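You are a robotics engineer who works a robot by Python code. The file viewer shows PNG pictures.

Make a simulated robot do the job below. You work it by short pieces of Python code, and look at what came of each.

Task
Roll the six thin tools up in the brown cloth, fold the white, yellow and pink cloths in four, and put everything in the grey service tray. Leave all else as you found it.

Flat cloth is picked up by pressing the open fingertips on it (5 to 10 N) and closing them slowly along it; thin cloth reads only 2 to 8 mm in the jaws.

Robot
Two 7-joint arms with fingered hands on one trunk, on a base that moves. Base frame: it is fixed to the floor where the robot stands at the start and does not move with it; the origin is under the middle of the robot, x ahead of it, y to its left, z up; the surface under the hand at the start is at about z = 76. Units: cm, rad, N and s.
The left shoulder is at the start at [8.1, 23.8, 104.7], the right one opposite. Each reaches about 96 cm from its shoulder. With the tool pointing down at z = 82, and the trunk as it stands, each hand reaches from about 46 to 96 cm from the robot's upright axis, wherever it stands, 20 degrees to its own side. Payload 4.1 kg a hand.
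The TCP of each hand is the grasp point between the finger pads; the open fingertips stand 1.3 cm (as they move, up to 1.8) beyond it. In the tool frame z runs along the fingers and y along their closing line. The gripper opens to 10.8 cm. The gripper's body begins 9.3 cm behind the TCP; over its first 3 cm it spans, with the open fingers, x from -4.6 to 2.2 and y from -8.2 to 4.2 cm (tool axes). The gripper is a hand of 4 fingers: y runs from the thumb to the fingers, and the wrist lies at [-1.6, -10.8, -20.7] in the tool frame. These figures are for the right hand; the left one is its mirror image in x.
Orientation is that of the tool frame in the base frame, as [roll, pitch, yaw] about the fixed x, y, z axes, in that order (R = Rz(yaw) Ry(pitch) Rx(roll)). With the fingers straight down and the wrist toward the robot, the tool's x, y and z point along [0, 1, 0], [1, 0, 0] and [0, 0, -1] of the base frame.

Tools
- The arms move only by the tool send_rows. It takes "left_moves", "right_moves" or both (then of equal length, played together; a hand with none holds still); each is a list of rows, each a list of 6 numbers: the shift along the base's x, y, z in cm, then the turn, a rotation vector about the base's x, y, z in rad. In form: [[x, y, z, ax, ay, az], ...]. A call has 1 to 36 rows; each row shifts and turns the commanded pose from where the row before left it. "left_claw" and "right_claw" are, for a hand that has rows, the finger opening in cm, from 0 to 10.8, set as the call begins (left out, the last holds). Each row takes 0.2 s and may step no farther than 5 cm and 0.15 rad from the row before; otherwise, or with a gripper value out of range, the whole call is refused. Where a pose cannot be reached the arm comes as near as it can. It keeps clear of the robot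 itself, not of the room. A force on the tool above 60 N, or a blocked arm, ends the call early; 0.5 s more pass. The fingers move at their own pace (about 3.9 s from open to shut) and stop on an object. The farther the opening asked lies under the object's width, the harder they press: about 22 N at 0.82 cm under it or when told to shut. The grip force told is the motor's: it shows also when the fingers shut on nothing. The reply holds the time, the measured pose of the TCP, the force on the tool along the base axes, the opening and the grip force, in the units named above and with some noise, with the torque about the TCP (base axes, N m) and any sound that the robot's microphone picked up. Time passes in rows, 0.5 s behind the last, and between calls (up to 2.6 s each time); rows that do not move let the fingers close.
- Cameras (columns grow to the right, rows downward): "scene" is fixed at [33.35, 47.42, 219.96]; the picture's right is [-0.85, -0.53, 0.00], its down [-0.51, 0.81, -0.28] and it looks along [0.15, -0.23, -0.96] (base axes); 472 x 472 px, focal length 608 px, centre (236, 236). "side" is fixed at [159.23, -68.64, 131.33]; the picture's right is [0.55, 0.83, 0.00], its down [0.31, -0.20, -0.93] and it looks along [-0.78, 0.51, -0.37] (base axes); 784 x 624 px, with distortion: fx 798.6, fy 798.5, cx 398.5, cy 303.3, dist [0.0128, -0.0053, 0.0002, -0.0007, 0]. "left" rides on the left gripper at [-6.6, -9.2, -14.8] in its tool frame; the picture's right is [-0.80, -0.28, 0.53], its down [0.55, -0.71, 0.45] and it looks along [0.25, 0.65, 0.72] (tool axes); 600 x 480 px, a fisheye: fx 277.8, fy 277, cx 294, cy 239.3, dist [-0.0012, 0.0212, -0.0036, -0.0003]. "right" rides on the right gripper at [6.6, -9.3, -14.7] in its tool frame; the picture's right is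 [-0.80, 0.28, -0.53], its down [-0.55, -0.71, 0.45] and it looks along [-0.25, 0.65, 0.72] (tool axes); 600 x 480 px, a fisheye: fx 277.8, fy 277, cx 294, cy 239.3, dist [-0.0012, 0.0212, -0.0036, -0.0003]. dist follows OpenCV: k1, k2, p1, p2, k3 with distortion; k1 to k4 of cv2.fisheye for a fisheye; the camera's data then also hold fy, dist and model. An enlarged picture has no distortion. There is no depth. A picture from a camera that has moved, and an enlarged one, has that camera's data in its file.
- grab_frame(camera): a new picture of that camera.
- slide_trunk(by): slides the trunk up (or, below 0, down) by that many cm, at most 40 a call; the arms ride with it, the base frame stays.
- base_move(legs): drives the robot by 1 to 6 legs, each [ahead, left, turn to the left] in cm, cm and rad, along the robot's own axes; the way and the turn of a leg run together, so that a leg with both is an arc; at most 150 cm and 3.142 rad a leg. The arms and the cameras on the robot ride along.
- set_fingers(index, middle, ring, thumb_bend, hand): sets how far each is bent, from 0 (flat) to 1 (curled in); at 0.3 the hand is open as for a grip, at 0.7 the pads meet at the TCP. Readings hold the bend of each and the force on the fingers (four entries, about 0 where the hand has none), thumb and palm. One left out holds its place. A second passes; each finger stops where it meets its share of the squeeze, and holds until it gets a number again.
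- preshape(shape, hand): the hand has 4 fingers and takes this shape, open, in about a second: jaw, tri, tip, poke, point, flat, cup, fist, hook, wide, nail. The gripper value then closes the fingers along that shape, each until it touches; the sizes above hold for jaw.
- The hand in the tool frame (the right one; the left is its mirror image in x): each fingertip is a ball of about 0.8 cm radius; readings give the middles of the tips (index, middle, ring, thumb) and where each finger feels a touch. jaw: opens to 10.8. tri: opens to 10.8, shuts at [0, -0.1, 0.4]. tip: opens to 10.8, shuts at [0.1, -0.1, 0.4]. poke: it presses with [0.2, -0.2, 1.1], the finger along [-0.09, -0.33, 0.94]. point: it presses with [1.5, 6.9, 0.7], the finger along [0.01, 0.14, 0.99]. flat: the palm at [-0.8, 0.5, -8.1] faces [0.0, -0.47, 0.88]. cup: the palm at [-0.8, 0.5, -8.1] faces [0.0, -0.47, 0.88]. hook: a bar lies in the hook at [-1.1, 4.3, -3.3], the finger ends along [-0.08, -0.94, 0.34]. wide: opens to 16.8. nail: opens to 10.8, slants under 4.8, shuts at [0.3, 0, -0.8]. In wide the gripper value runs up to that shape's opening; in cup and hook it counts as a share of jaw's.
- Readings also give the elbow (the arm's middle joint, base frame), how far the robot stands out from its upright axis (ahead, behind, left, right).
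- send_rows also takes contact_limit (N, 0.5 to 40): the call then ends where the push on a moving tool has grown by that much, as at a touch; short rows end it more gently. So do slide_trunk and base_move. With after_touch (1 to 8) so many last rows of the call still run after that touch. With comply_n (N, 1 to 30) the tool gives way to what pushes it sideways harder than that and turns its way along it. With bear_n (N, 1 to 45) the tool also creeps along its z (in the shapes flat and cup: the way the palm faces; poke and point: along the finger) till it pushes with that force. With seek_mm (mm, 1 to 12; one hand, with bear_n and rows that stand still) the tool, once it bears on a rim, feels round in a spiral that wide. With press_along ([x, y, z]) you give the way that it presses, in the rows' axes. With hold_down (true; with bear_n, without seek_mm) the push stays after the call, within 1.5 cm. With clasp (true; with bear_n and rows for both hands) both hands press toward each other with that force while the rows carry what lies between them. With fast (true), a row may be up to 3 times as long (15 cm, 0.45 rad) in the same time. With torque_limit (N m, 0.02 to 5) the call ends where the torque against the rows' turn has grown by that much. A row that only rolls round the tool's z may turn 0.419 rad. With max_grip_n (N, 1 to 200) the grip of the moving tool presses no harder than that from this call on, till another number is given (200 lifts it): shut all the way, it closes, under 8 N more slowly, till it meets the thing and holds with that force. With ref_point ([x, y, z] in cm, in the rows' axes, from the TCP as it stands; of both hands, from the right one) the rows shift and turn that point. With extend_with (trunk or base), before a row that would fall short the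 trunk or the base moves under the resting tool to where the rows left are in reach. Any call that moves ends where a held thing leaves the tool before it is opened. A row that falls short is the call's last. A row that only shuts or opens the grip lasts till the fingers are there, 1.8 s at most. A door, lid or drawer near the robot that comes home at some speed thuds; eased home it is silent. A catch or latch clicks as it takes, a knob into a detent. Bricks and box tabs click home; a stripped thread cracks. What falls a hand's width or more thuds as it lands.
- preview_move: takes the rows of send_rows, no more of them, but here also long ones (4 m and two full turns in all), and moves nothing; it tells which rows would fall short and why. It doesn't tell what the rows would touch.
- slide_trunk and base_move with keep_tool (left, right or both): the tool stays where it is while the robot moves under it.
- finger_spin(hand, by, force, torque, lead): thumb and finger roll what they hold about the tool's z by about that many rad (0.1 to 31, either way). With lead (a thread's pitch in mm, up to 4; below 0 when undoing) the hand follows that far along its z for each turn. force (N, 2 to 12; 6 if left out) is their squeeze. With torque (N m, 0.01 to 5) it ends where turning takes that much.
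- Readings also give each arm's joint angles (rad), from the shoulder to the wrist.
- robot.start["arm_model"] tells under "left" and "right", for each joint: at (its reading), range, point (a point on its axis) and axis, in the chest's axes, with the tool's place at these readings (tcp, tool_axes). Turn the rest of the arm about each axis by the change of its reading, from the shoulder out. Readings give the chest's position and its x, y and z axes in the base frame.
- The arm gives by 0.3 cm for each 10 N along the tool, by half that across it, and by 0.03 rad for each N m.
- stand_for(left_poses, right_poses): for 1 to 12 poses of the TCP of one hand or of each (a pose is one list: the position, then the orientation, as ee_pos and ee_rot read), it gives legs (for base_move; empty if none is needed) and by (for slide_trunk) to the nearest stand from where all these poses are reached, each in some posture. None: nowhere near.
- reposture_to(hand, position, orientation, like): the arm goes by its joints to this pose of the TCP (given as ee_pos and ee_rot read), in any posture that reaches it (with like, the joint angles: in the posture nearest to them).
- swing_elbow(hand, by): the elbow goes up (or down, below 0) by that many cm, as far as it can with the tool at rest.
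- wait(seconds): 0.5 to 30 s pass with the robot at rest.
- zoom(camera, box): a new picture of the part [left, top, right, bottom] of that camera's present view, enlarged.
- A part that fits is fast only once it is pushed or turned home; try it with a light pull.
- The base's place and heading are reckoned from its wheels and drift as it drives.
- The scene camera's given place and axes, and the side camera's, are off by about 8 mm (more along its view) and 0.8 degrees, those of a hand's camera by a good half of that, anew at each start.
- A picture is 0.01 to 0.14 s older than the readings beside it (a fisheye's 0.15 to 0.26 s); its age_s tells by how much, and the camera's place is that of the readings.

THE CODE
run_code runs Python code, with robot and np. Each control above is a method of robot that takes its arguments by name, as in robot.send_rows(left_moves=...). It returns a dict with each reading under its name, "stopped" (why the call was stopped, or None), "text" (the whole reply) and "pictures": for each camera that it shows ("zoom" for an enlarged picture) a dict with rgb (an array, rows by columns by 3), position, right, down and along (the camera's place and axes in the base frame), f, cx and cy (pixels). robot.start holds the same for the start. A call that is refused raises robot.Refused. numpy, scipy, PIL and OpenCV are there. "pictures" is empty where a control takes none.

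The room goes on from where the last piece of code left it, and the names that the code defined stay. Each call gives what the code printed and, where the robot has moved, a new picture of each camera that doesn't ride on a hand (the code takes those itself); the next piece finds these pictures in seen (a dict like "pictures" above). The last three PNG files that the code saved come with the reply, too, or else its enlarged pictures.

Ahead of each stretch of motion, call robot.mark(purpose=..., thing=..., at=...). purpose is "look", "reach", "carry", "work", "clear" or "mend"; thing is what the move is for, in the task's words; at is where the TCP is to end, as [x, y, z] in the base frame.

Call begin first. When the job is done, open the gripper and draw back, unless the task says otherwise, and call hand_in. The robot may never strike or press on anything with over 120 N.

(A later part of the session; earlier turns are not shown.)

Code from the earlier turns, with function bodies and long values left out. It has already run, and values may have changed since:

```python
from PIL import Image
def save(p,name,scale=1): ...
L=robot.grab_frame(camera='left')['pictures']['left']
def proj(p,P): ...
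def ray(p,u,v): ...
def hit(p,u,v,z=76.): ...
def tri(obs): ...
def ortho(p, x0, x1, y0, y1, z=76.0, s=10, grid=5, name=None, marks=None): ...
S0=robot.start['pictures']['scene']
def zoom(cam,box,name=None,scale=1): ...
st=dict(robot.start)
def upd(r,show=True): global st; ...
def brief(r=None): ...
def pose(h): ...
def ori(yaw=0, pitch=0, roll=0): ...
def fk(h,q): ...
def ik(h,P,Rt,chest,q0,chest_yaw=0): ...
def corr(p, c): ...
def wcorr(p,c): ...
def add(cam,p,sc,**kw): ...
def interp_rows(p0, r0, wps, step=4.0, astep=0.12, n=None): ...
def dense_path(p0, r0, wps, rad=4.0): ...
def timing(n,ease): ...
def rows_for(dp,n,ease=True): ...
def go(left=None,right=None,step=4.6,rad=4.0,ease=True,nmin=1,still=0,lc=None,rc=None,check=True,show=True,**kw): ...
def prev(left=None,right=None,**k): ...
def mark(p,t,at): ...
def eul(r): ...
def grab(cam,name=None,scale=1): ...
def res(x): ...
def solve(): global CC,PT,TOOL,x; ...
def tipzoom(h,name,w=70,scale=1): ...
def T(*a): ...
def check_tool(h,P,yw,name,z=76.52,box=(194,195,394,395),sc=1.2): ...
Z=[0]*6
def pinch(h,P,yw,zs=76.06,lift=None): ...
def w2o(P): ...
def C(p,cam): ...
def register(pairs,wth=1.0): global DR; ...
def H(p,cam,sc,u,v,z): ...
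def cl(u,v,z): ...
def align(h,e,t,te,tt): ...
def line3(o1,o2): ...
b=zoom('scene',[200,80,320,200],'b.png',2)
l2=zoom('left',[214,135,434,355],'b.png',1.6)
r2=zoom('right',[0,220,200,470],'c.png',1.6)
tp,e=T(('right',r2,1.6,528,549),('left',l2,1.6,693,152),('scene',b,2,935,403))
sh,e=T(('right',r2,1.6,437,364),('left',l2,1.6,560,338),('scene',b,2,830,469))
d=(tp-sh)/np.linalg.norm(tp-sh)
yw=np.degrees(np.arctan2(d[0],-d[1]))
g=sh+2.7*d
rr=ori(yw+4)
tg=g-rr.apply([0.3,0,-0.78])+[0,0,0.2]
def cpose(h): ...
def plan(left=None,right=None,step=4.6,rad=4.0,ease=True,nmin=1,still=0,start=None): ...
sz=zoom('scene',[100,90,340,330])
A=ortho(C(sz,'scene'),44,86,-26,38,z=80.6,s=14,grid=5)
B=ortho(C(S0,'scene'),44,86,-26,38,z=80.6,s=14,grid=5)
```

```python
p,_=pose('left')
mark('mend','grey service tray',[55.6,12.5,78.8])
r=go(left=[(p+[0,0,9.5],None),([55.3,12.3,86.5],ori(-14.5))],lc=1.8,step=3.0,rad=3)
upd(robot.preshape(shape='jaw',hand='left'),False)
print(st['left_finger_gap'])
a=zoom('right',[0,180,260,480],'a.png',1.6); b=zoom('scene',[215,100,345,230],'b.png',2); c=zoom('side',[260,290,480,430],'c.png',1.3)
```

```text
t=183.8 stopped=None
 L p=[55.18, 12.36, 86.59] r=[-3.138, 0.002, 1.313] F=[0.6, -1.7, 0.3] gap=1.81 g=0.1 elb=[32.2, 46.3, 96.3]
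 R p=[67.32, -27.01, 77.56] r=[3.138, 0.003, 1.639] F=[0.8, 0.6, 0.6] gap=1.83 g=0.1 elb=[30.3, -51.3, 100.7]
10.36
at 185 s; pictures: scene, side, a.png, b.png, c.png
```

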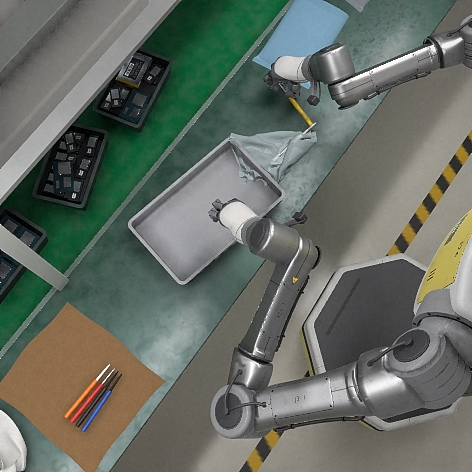

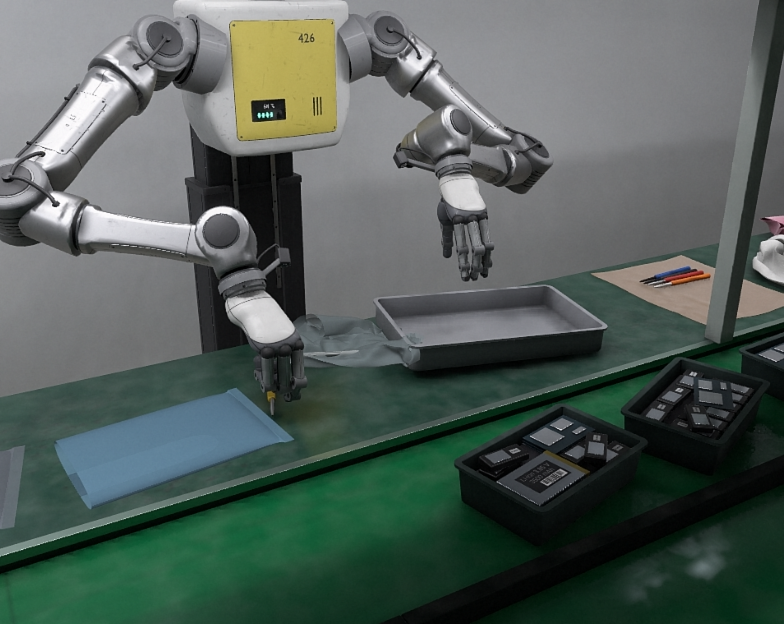

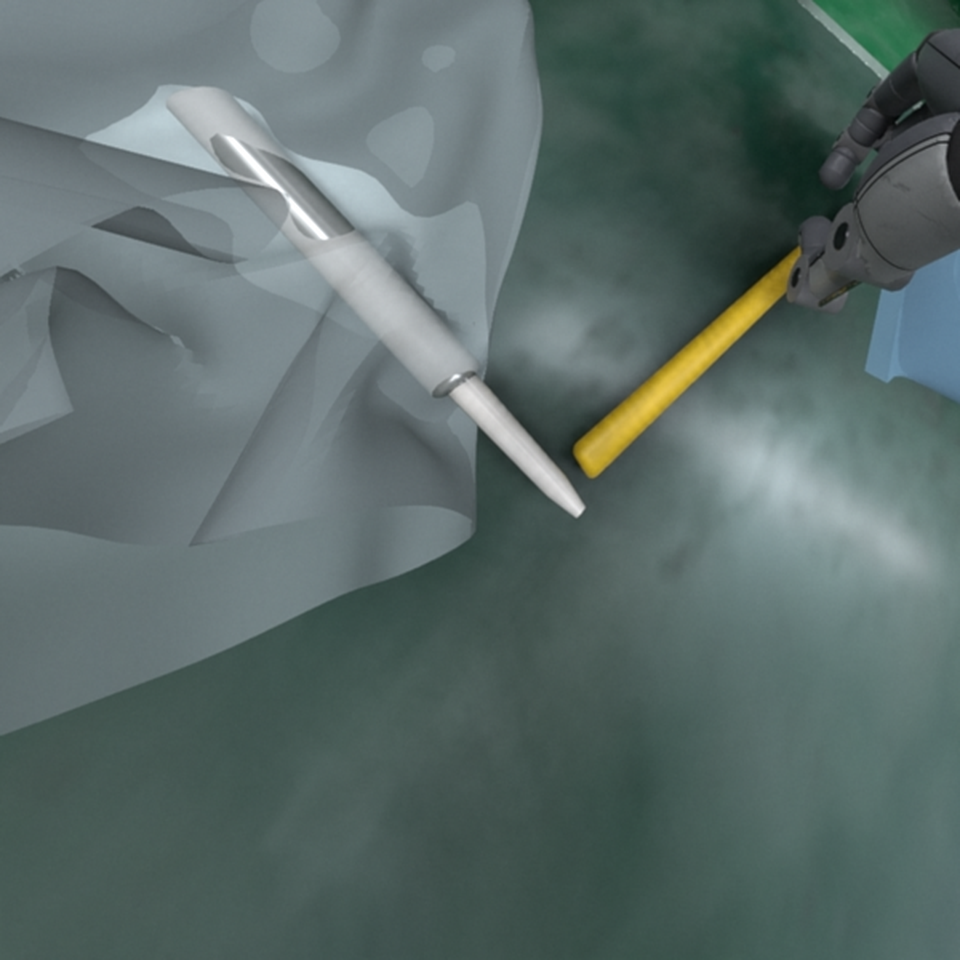

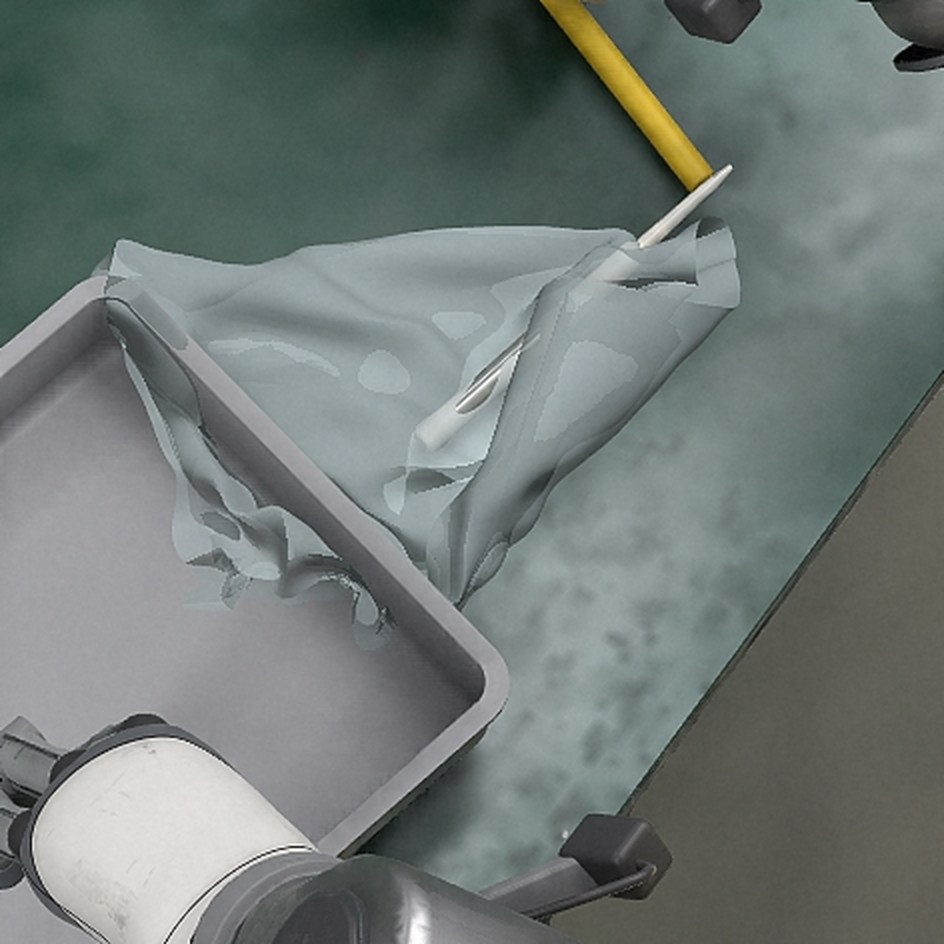

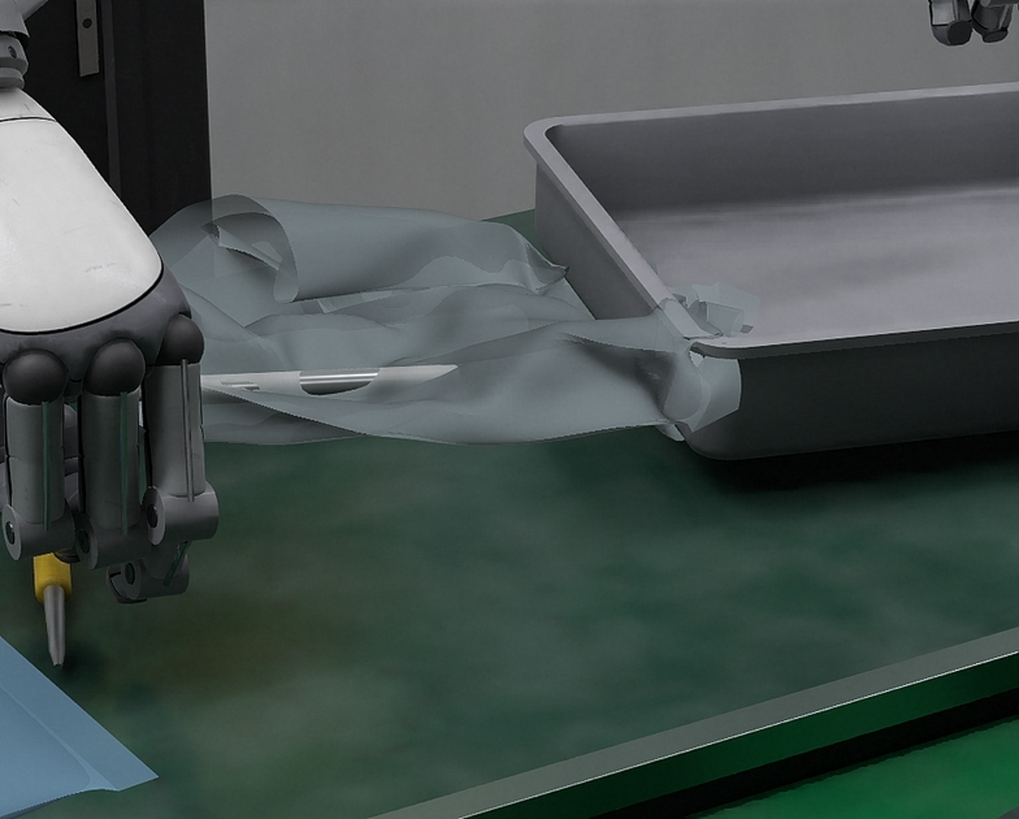

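```python
tp,e=T(('right',a,1.6,580,513),('scene',b,2,731,167)); print(tp,e)
sh,e=T(('right',a,1.6,458,384),('scene',b,2,637,247)); print(sh,e)
en,e=T(('right',a,1.6,190,100),('scene',b,2,423,440)); print(en,e)
d=(tp-en)/np.linalg.norm(tp-en); yw=np.degrees(np.arctan2(d[0],-d[1])); print(d,yw)
g=sh-0.2*d; rr=ori(yw)
tg=g-rr.apply([0.2,0,0]); tg[2]=g[2]+1.3; print(tg)
mark('mend','silver thin tool',tg)
p,_=pose('right')
r=go(left=[([55.2,12.4,78.9],None)],right=[(p+[-2,1,4],None),(tg+[0,0,2],rr),(tg,None)],lc=3.0,rc=1.4,step=2.2,rad=2.5)
print(r['left_finger forces'],r['right_finger forces'])
a=zoom('right',[214,215,374,375],'a.png',1.5); b=zoom('scene',[270,100,340,170],'b.png',2); c=zoom('side',[240,300,380,400],'c.png',1.3)
```

```text
[ 55.43 -24.12  77.92] [0.08 0.08]
[ 56.6  -19.75  77.62] [0.1 0.1]
[59.15 -9.71 76.63] [0.09 0.09]
[-0.24902555 -0.9646393   0.08635563] -14.475104122050771
[ 56.59981325 -19.75072341  78.90272887]
t=187.7 stopped=None
 L p=[55.18, 12.38, 78.86] r=[-3.138, 0.002, 1.314] F=[-0.2, 0.0, 0.8] gap=2.93 g=0.1 elb=[28.9, 46.0, 93.5]
 R p=[56.45, -19.8, 79.02] r=[-3.136, 0.0, 1.316] F=[-0.1, 0.0, -0.6] gap=1.43 g=0.0 elb=[28.6, -47.7, 94.9]
[0.0, 0.1, 0.0, 0.1, 0.0, 0.0] [0.1, 0.0, 0.1, 0.0, 0.1, 0.0]
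at 189 s; pictures: scene, side, a.png, b.png, c.png
```

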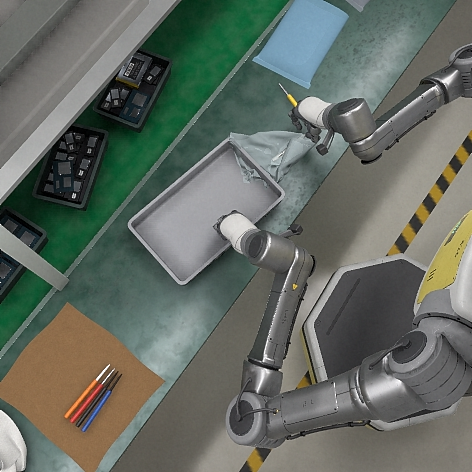

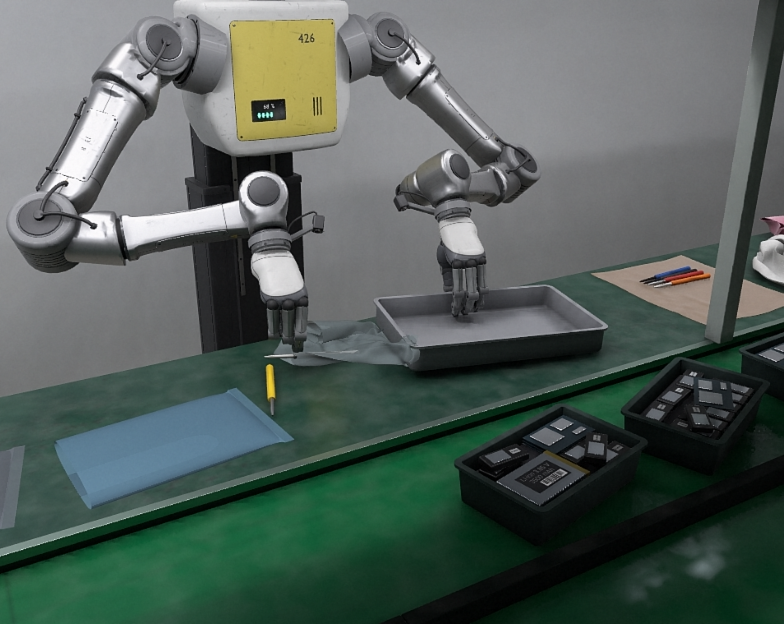

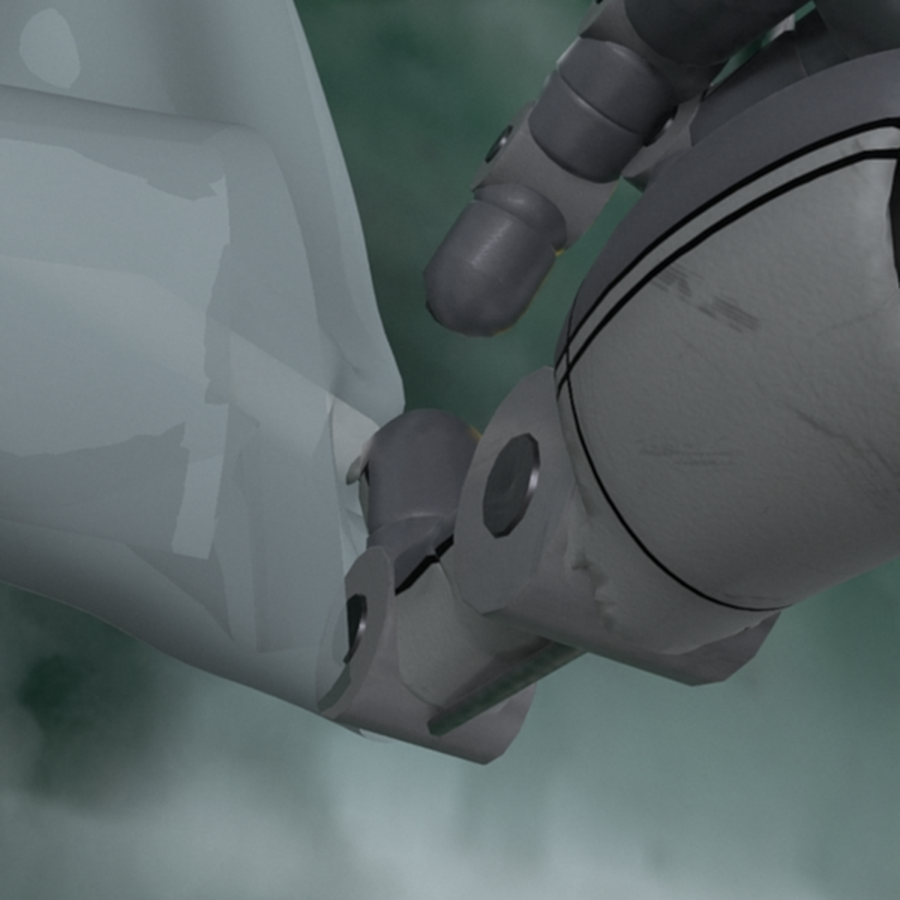

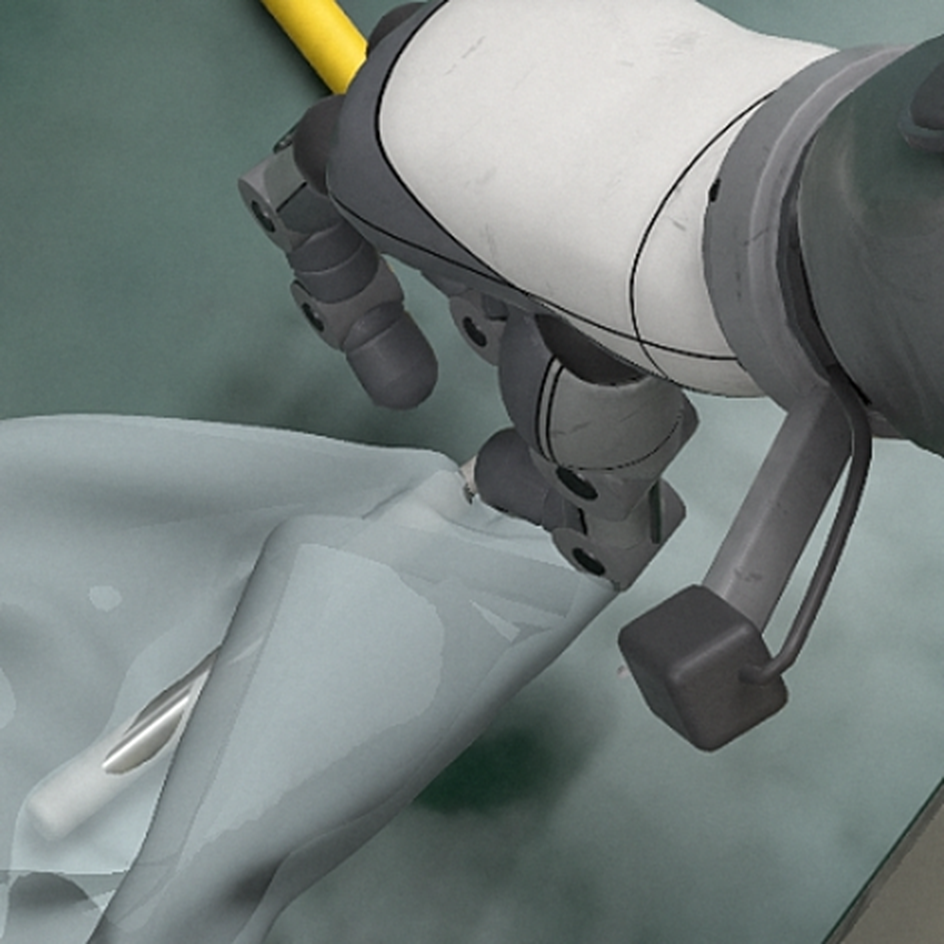

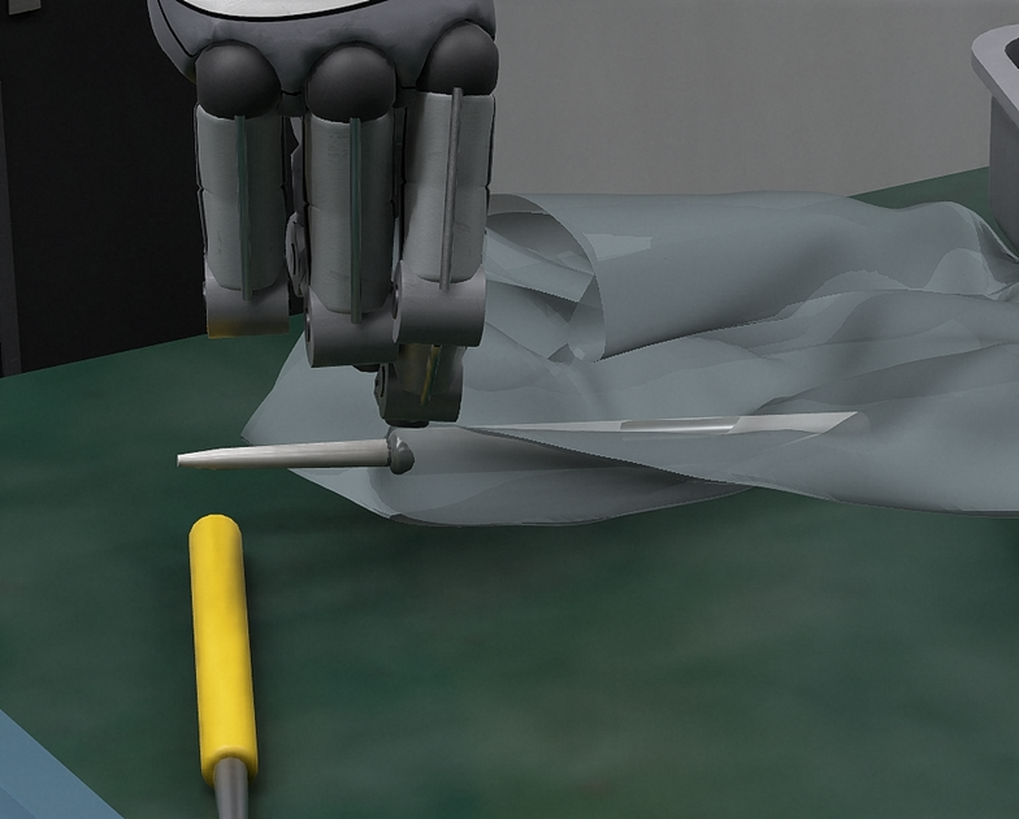

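```python
sh,e=T(('scene',b,2,466,477),('side',c,1.3,393,452)); print(sh,e)
en,e=T(('scene',b,2,42,827),('side',c,1.3,862,428)); print(en,e)
d=(sh-en)/np.linalg.norm(sh-en); yw=np.degrees(np.arctan2(d[0],-d[1])); print(yw)
tg=sh-0.25*d-ori(yw).apply([0.2,0,0]); tg[2]=76.35; print(tg)
r=go(right=[(np.r_[tg[:2],78.4],ori(yw)),(tg,None)],left=[(None,None)],step=0.6,rad=0.3,lc=0,max_grip_n=15)
print(r['left_finger forces'],r['right_finger forces'])
a=zoom('right',[214,215,374,375],'a.png',1.5); b=zoom('scene',[270,100,340,170],'b.png',2); c=zoom('side',[240,300,380,400],'c.png',1.3)
```

```text
[ 56.17 -19.65  77.43] [0.09 0.09]
[59.12 -9.61 76.62] [0.1 0.1]
-16.37409089809547
[ 56.18388519 -19.60274328  76.35      ]
t=193.1 stopped=None
 L p=[55.17, 12.44, 78.83] r=[-3.138, 0.002, 1.313] F=[0.3, 0.5, 0.4] gap=0.01 g=15.4 elb=[28.9, 46.1, 93.5]
 R p=[56.19, -19.6, 76.35] r=[3.142, -0.004, 1.286] F=[-0.3, 0.0, 0.9] gap=1.44 g=0.1 elb=[27.8, -47.1, 93.9]
[8.2, 3.4, 1.7, 0.0, 13.4, 0.1] [0.0, 0.0, 0.0, 0.0, 0.2, 0.0]
at 194 s; pictures: scene, side, a.png, b.png, c.png
```

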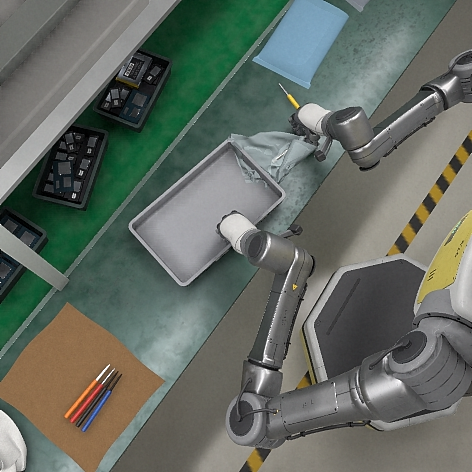

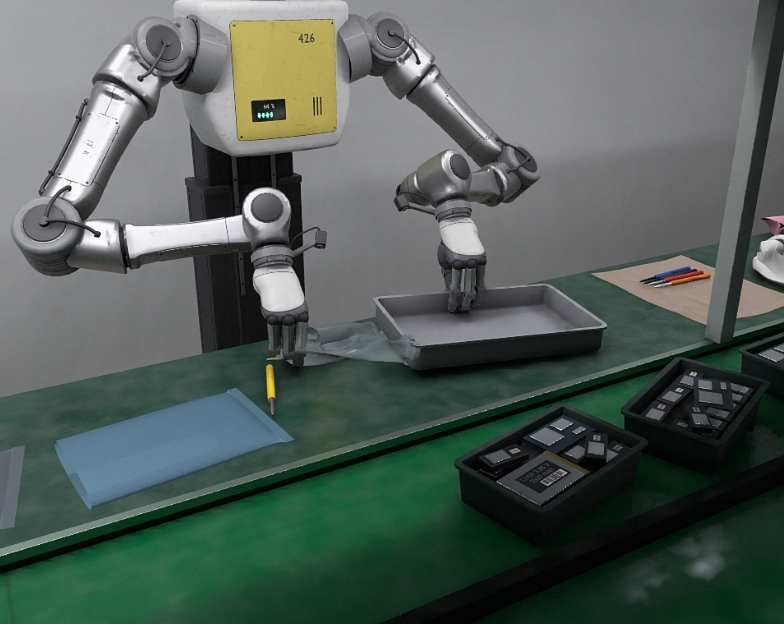

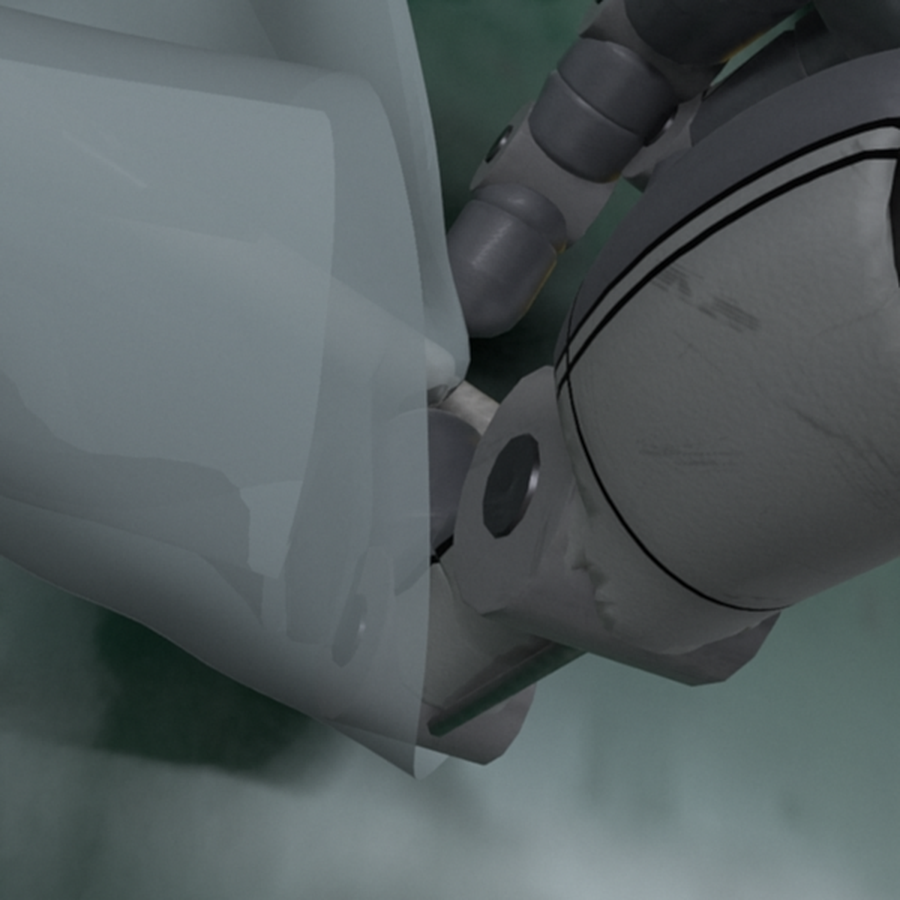

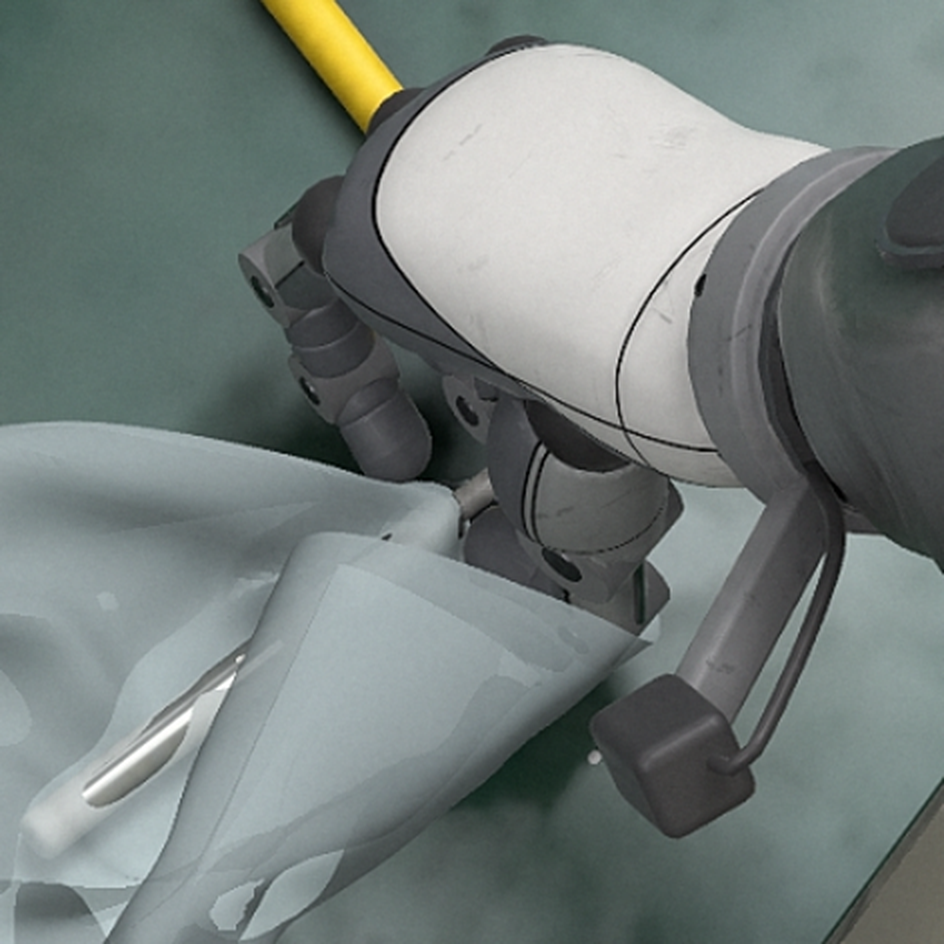

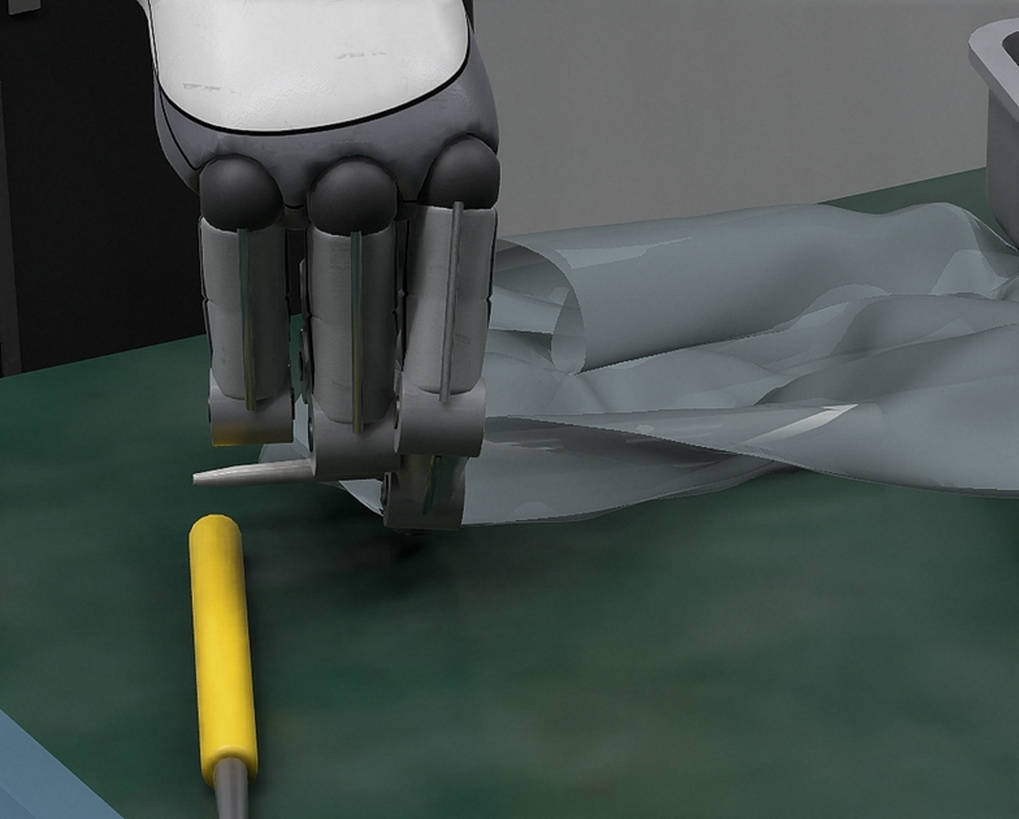

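```python
r=upd(robot.send_rows(right_moves=[[0.04,0.2,0.05,0,0,0]]*2),False)
r=upd(robot.send_rows(right_moves=[Z]*6,right_claw=0,max_grip_n=12))
print(r['left_finger forces'],r['right_finger forces'],r['right_fingertips'])
a=zoom('right',[214,215,374,375],'a.png',1.5); b=zoom('scene',[270,100,340,170],'b.png',2); c=zoom('side',[240,300,380,400],'c.png',1.3)
```

```text
t=200.0 stopped=None
 L p=[55.19, 12.46, 78.84] r=[-3.14, 0.003, 1.313] F=[0.2, 1.0, 0.6] gap=0.0 g=14.8 elb=[28.9, 46.1, 93.5]
 R p=[56.26, -19.2, 76.44] r=[3.142, -0.004, 1.286] F=[0.0, -0.9, 1.6] gap=0.38 g=5.3 elb=[28.0, -46.8, 93.8]
[7.1, 3.9, 1.2, 0.1, 12.7, 0.0] [0.9, 0.0, 0.1, 0.0, 0.6, 0.0] [[0.39, 0.63, -0.73], [-0.9, -0.38, -5.66], [-2.67, -0.71, -6.48], [0.16, -1.47, -0.87]]
at 201 s; pictures: scene, side, a.png, b.png, c.png
```

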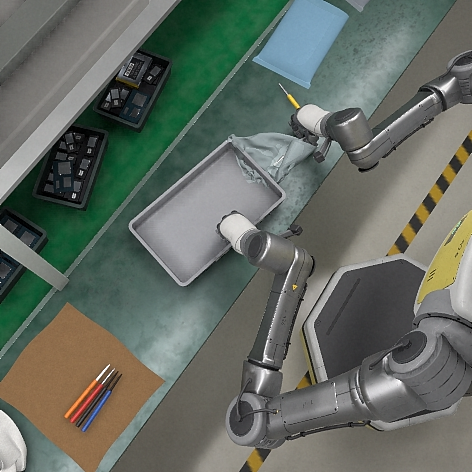

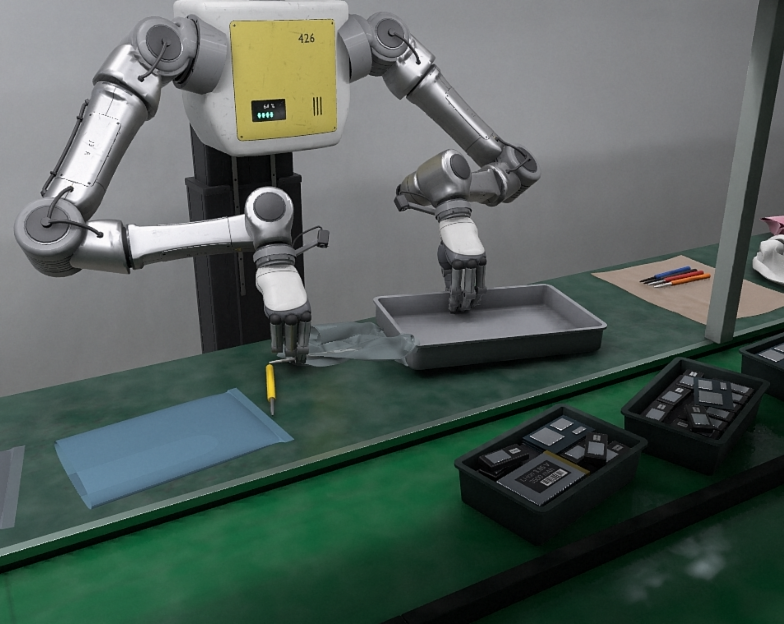

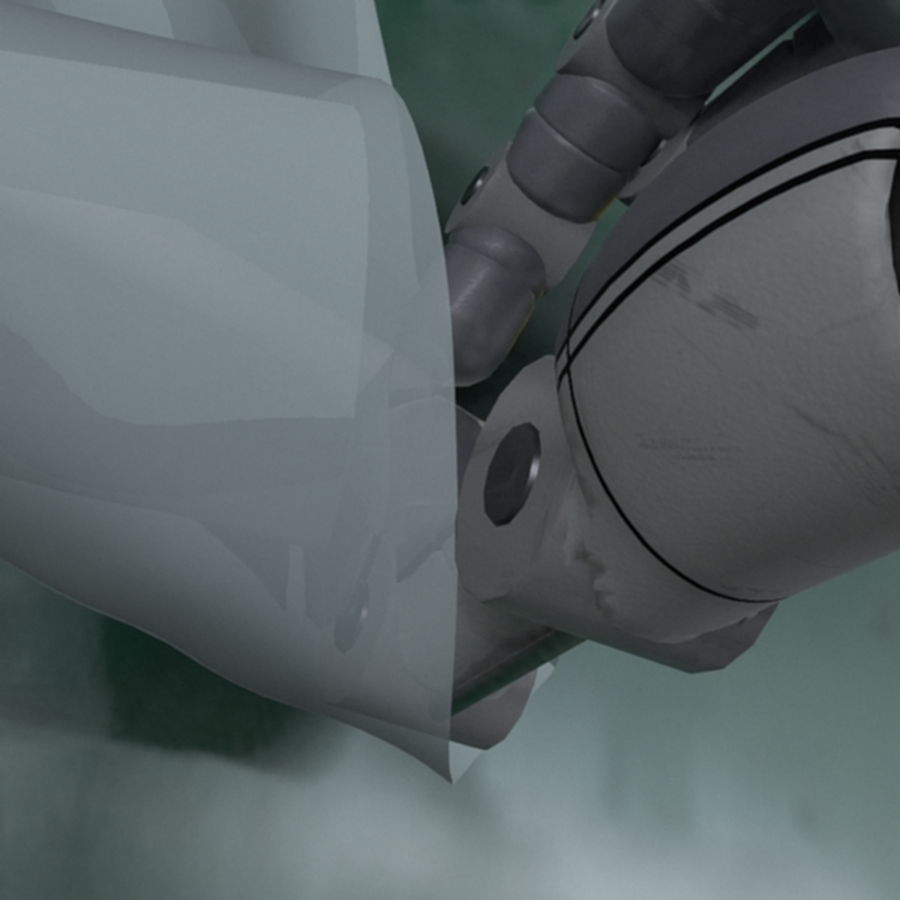

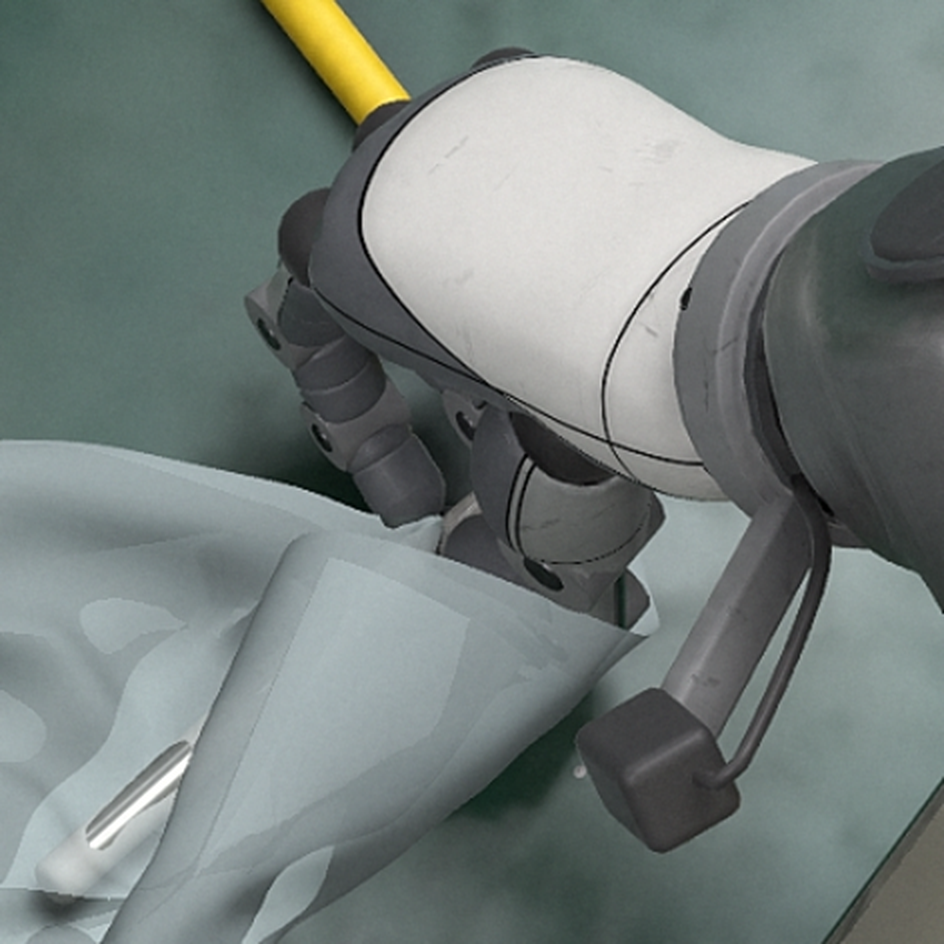

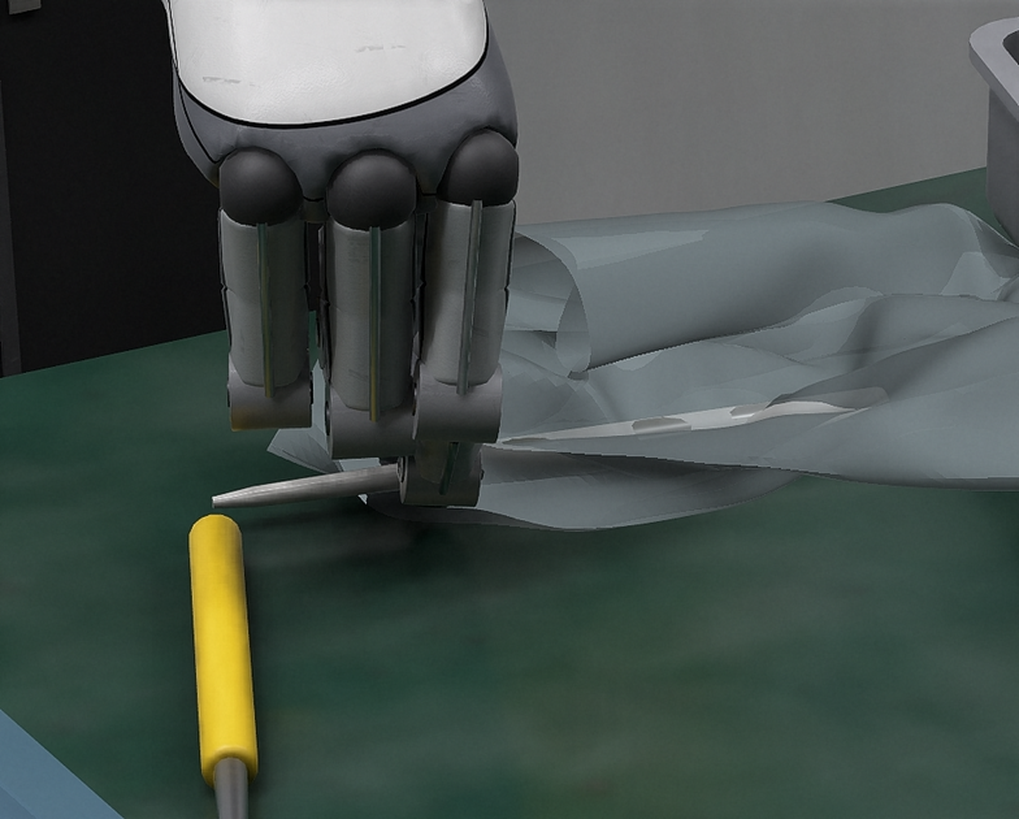

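```python
r=upd(robot.send_rows(right_moves=[Z]*3))
print(r['right_finger forces'],r['right_fingertips'],r['right_bend'])
a=zoom('right',[214,215,374,375],'a.png',1.5); l=grab('left'); uv=proj(l,[56.5,-19,77.3]); print(uv)
b=zoom('left',[uv[0]-45,max(0,uv[1]-45),uv[0]+45,max(0,uv[1]-45)+90],'b.png',1.5); c=zoom('side',[255,335,335,385],'c.png',1.3)
```

```text
t=204.5 stopped=None
 L p=[55.19, 12.47, 78.84] r=[-3.14, 0.003, 1.313] F=[0.2, 0.9, 0.4] gap=0.0 g=14.8 elb=[28.9, 46.1, 93.5]
 R p=[56.25, -19.2, 76.45] r=[3.142, -0.004, 1.286] F=[-0.5, -0.3, 1.7] gap=0.42 g=4.9 elb=[28.0, -46.8, 93.8]
[1.0, 0.0, 0.1, 0.0, 0.4, 0.0] [[0.37, 0.55, -0.79], [-0.9, -0.38, -5.66], [-2.67, -0.71, -6.48], [0.16, -1.47, -0.87]] [0.74, 0.97, 0.98, 0.28]
[514.30108194  54.64456341]
at 205 s; pictures: scene, side, a.png, b.png, c.png
```

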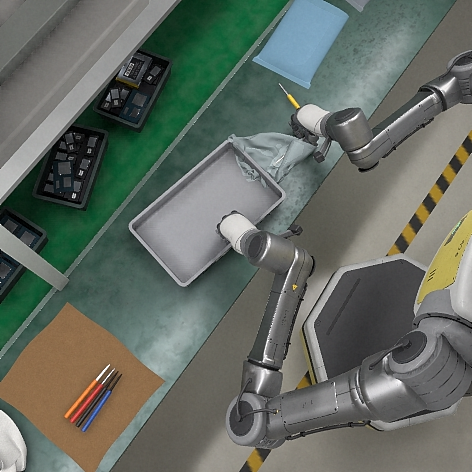

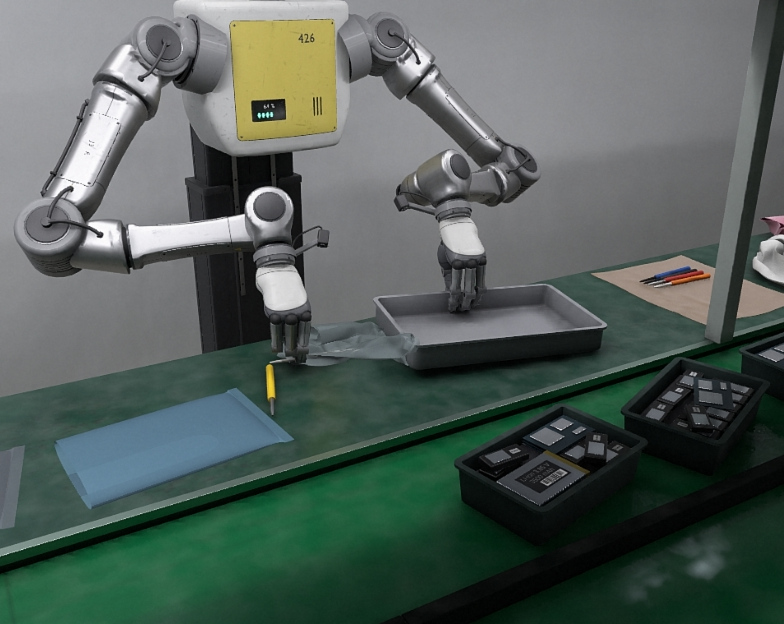

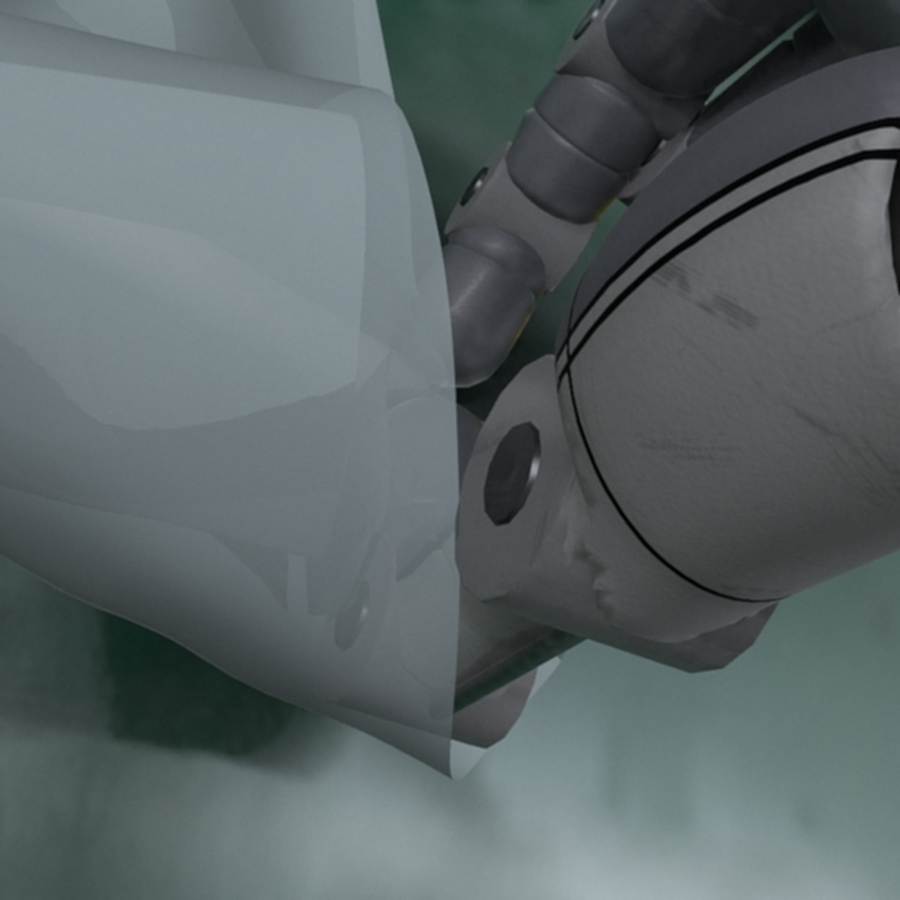

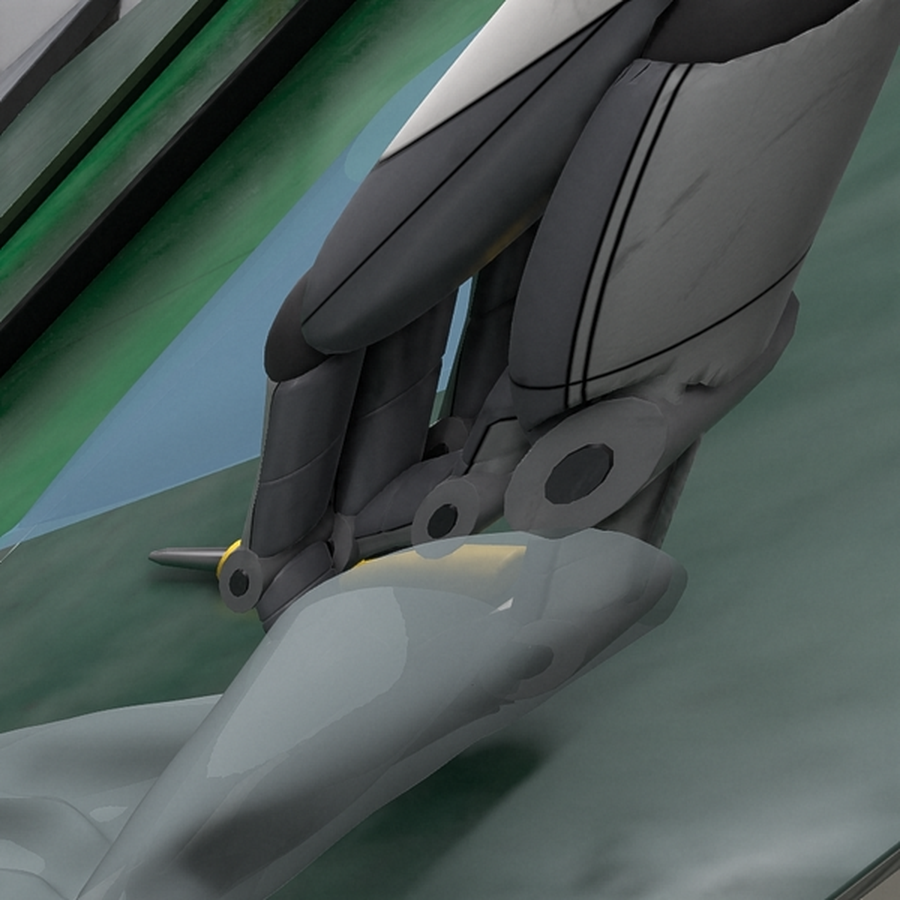

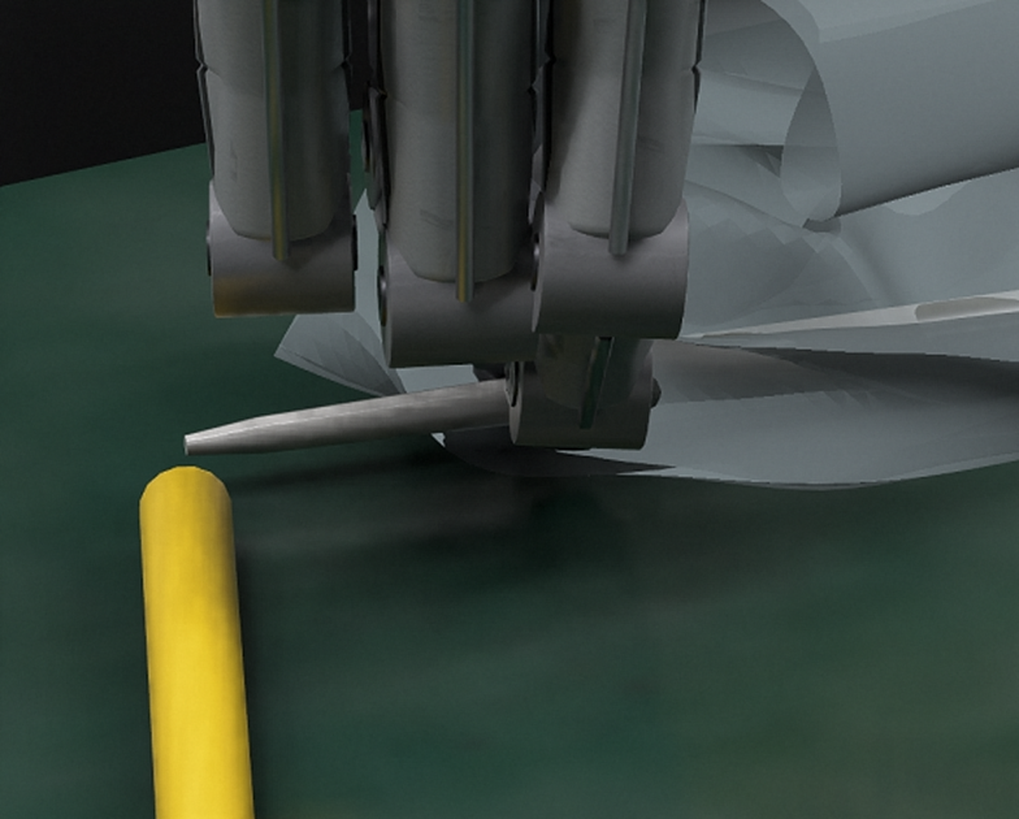

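```python
r=upd(robot.send_rows(right_moves=[[-0.19,-0.2,-0.05,0,0,0]]*3+[Z],right_claw=1.2),False)
print(r['right_ee_pos'],r['right_wrist_force'],r['right_finger forces'],r['right_fingertips'])
c=zoom('side',[255,335,335,385],'b.png',1.3); b=zoom('scene',[285,115,335,165],'a.png',2)
p,r_=pose('right'); tips=p+r_.apply(np.array(st['right_fingertips'])); print(tips[[0,3]], proj(C(c,'side'),tips[[0,3]])*1.3, proj(C(b,'scene'),tips[[0,3]])*2)
a=zoom('right',[244,245,344,345],'c.png',1.5)
```

```text
[55.69, -19.8, 76.26] [1.1, 0.3, 1.0] [0.0, 0.0, 0.0, 0.0, 0.0, 0.0] [[0.21, 1.4, -0.69], [-0.89, -0.54, -5.08], [-2.69, -0.89, -6.02], [0.05, -1.48, -0.91]]
[[ 57.09249058 -19.99320847  76.94984828]
 [ 54.28350829 -19.33804244  77.17070098]] [[497.75667684 425.00331003]
 [445.80286087 311.9041199 ]] [[315.27156713 350.23629626]
 [468.00011524 483.3201409 ]]
at 210 s; pictures: scene, side, b.png, a.png, c.png
```

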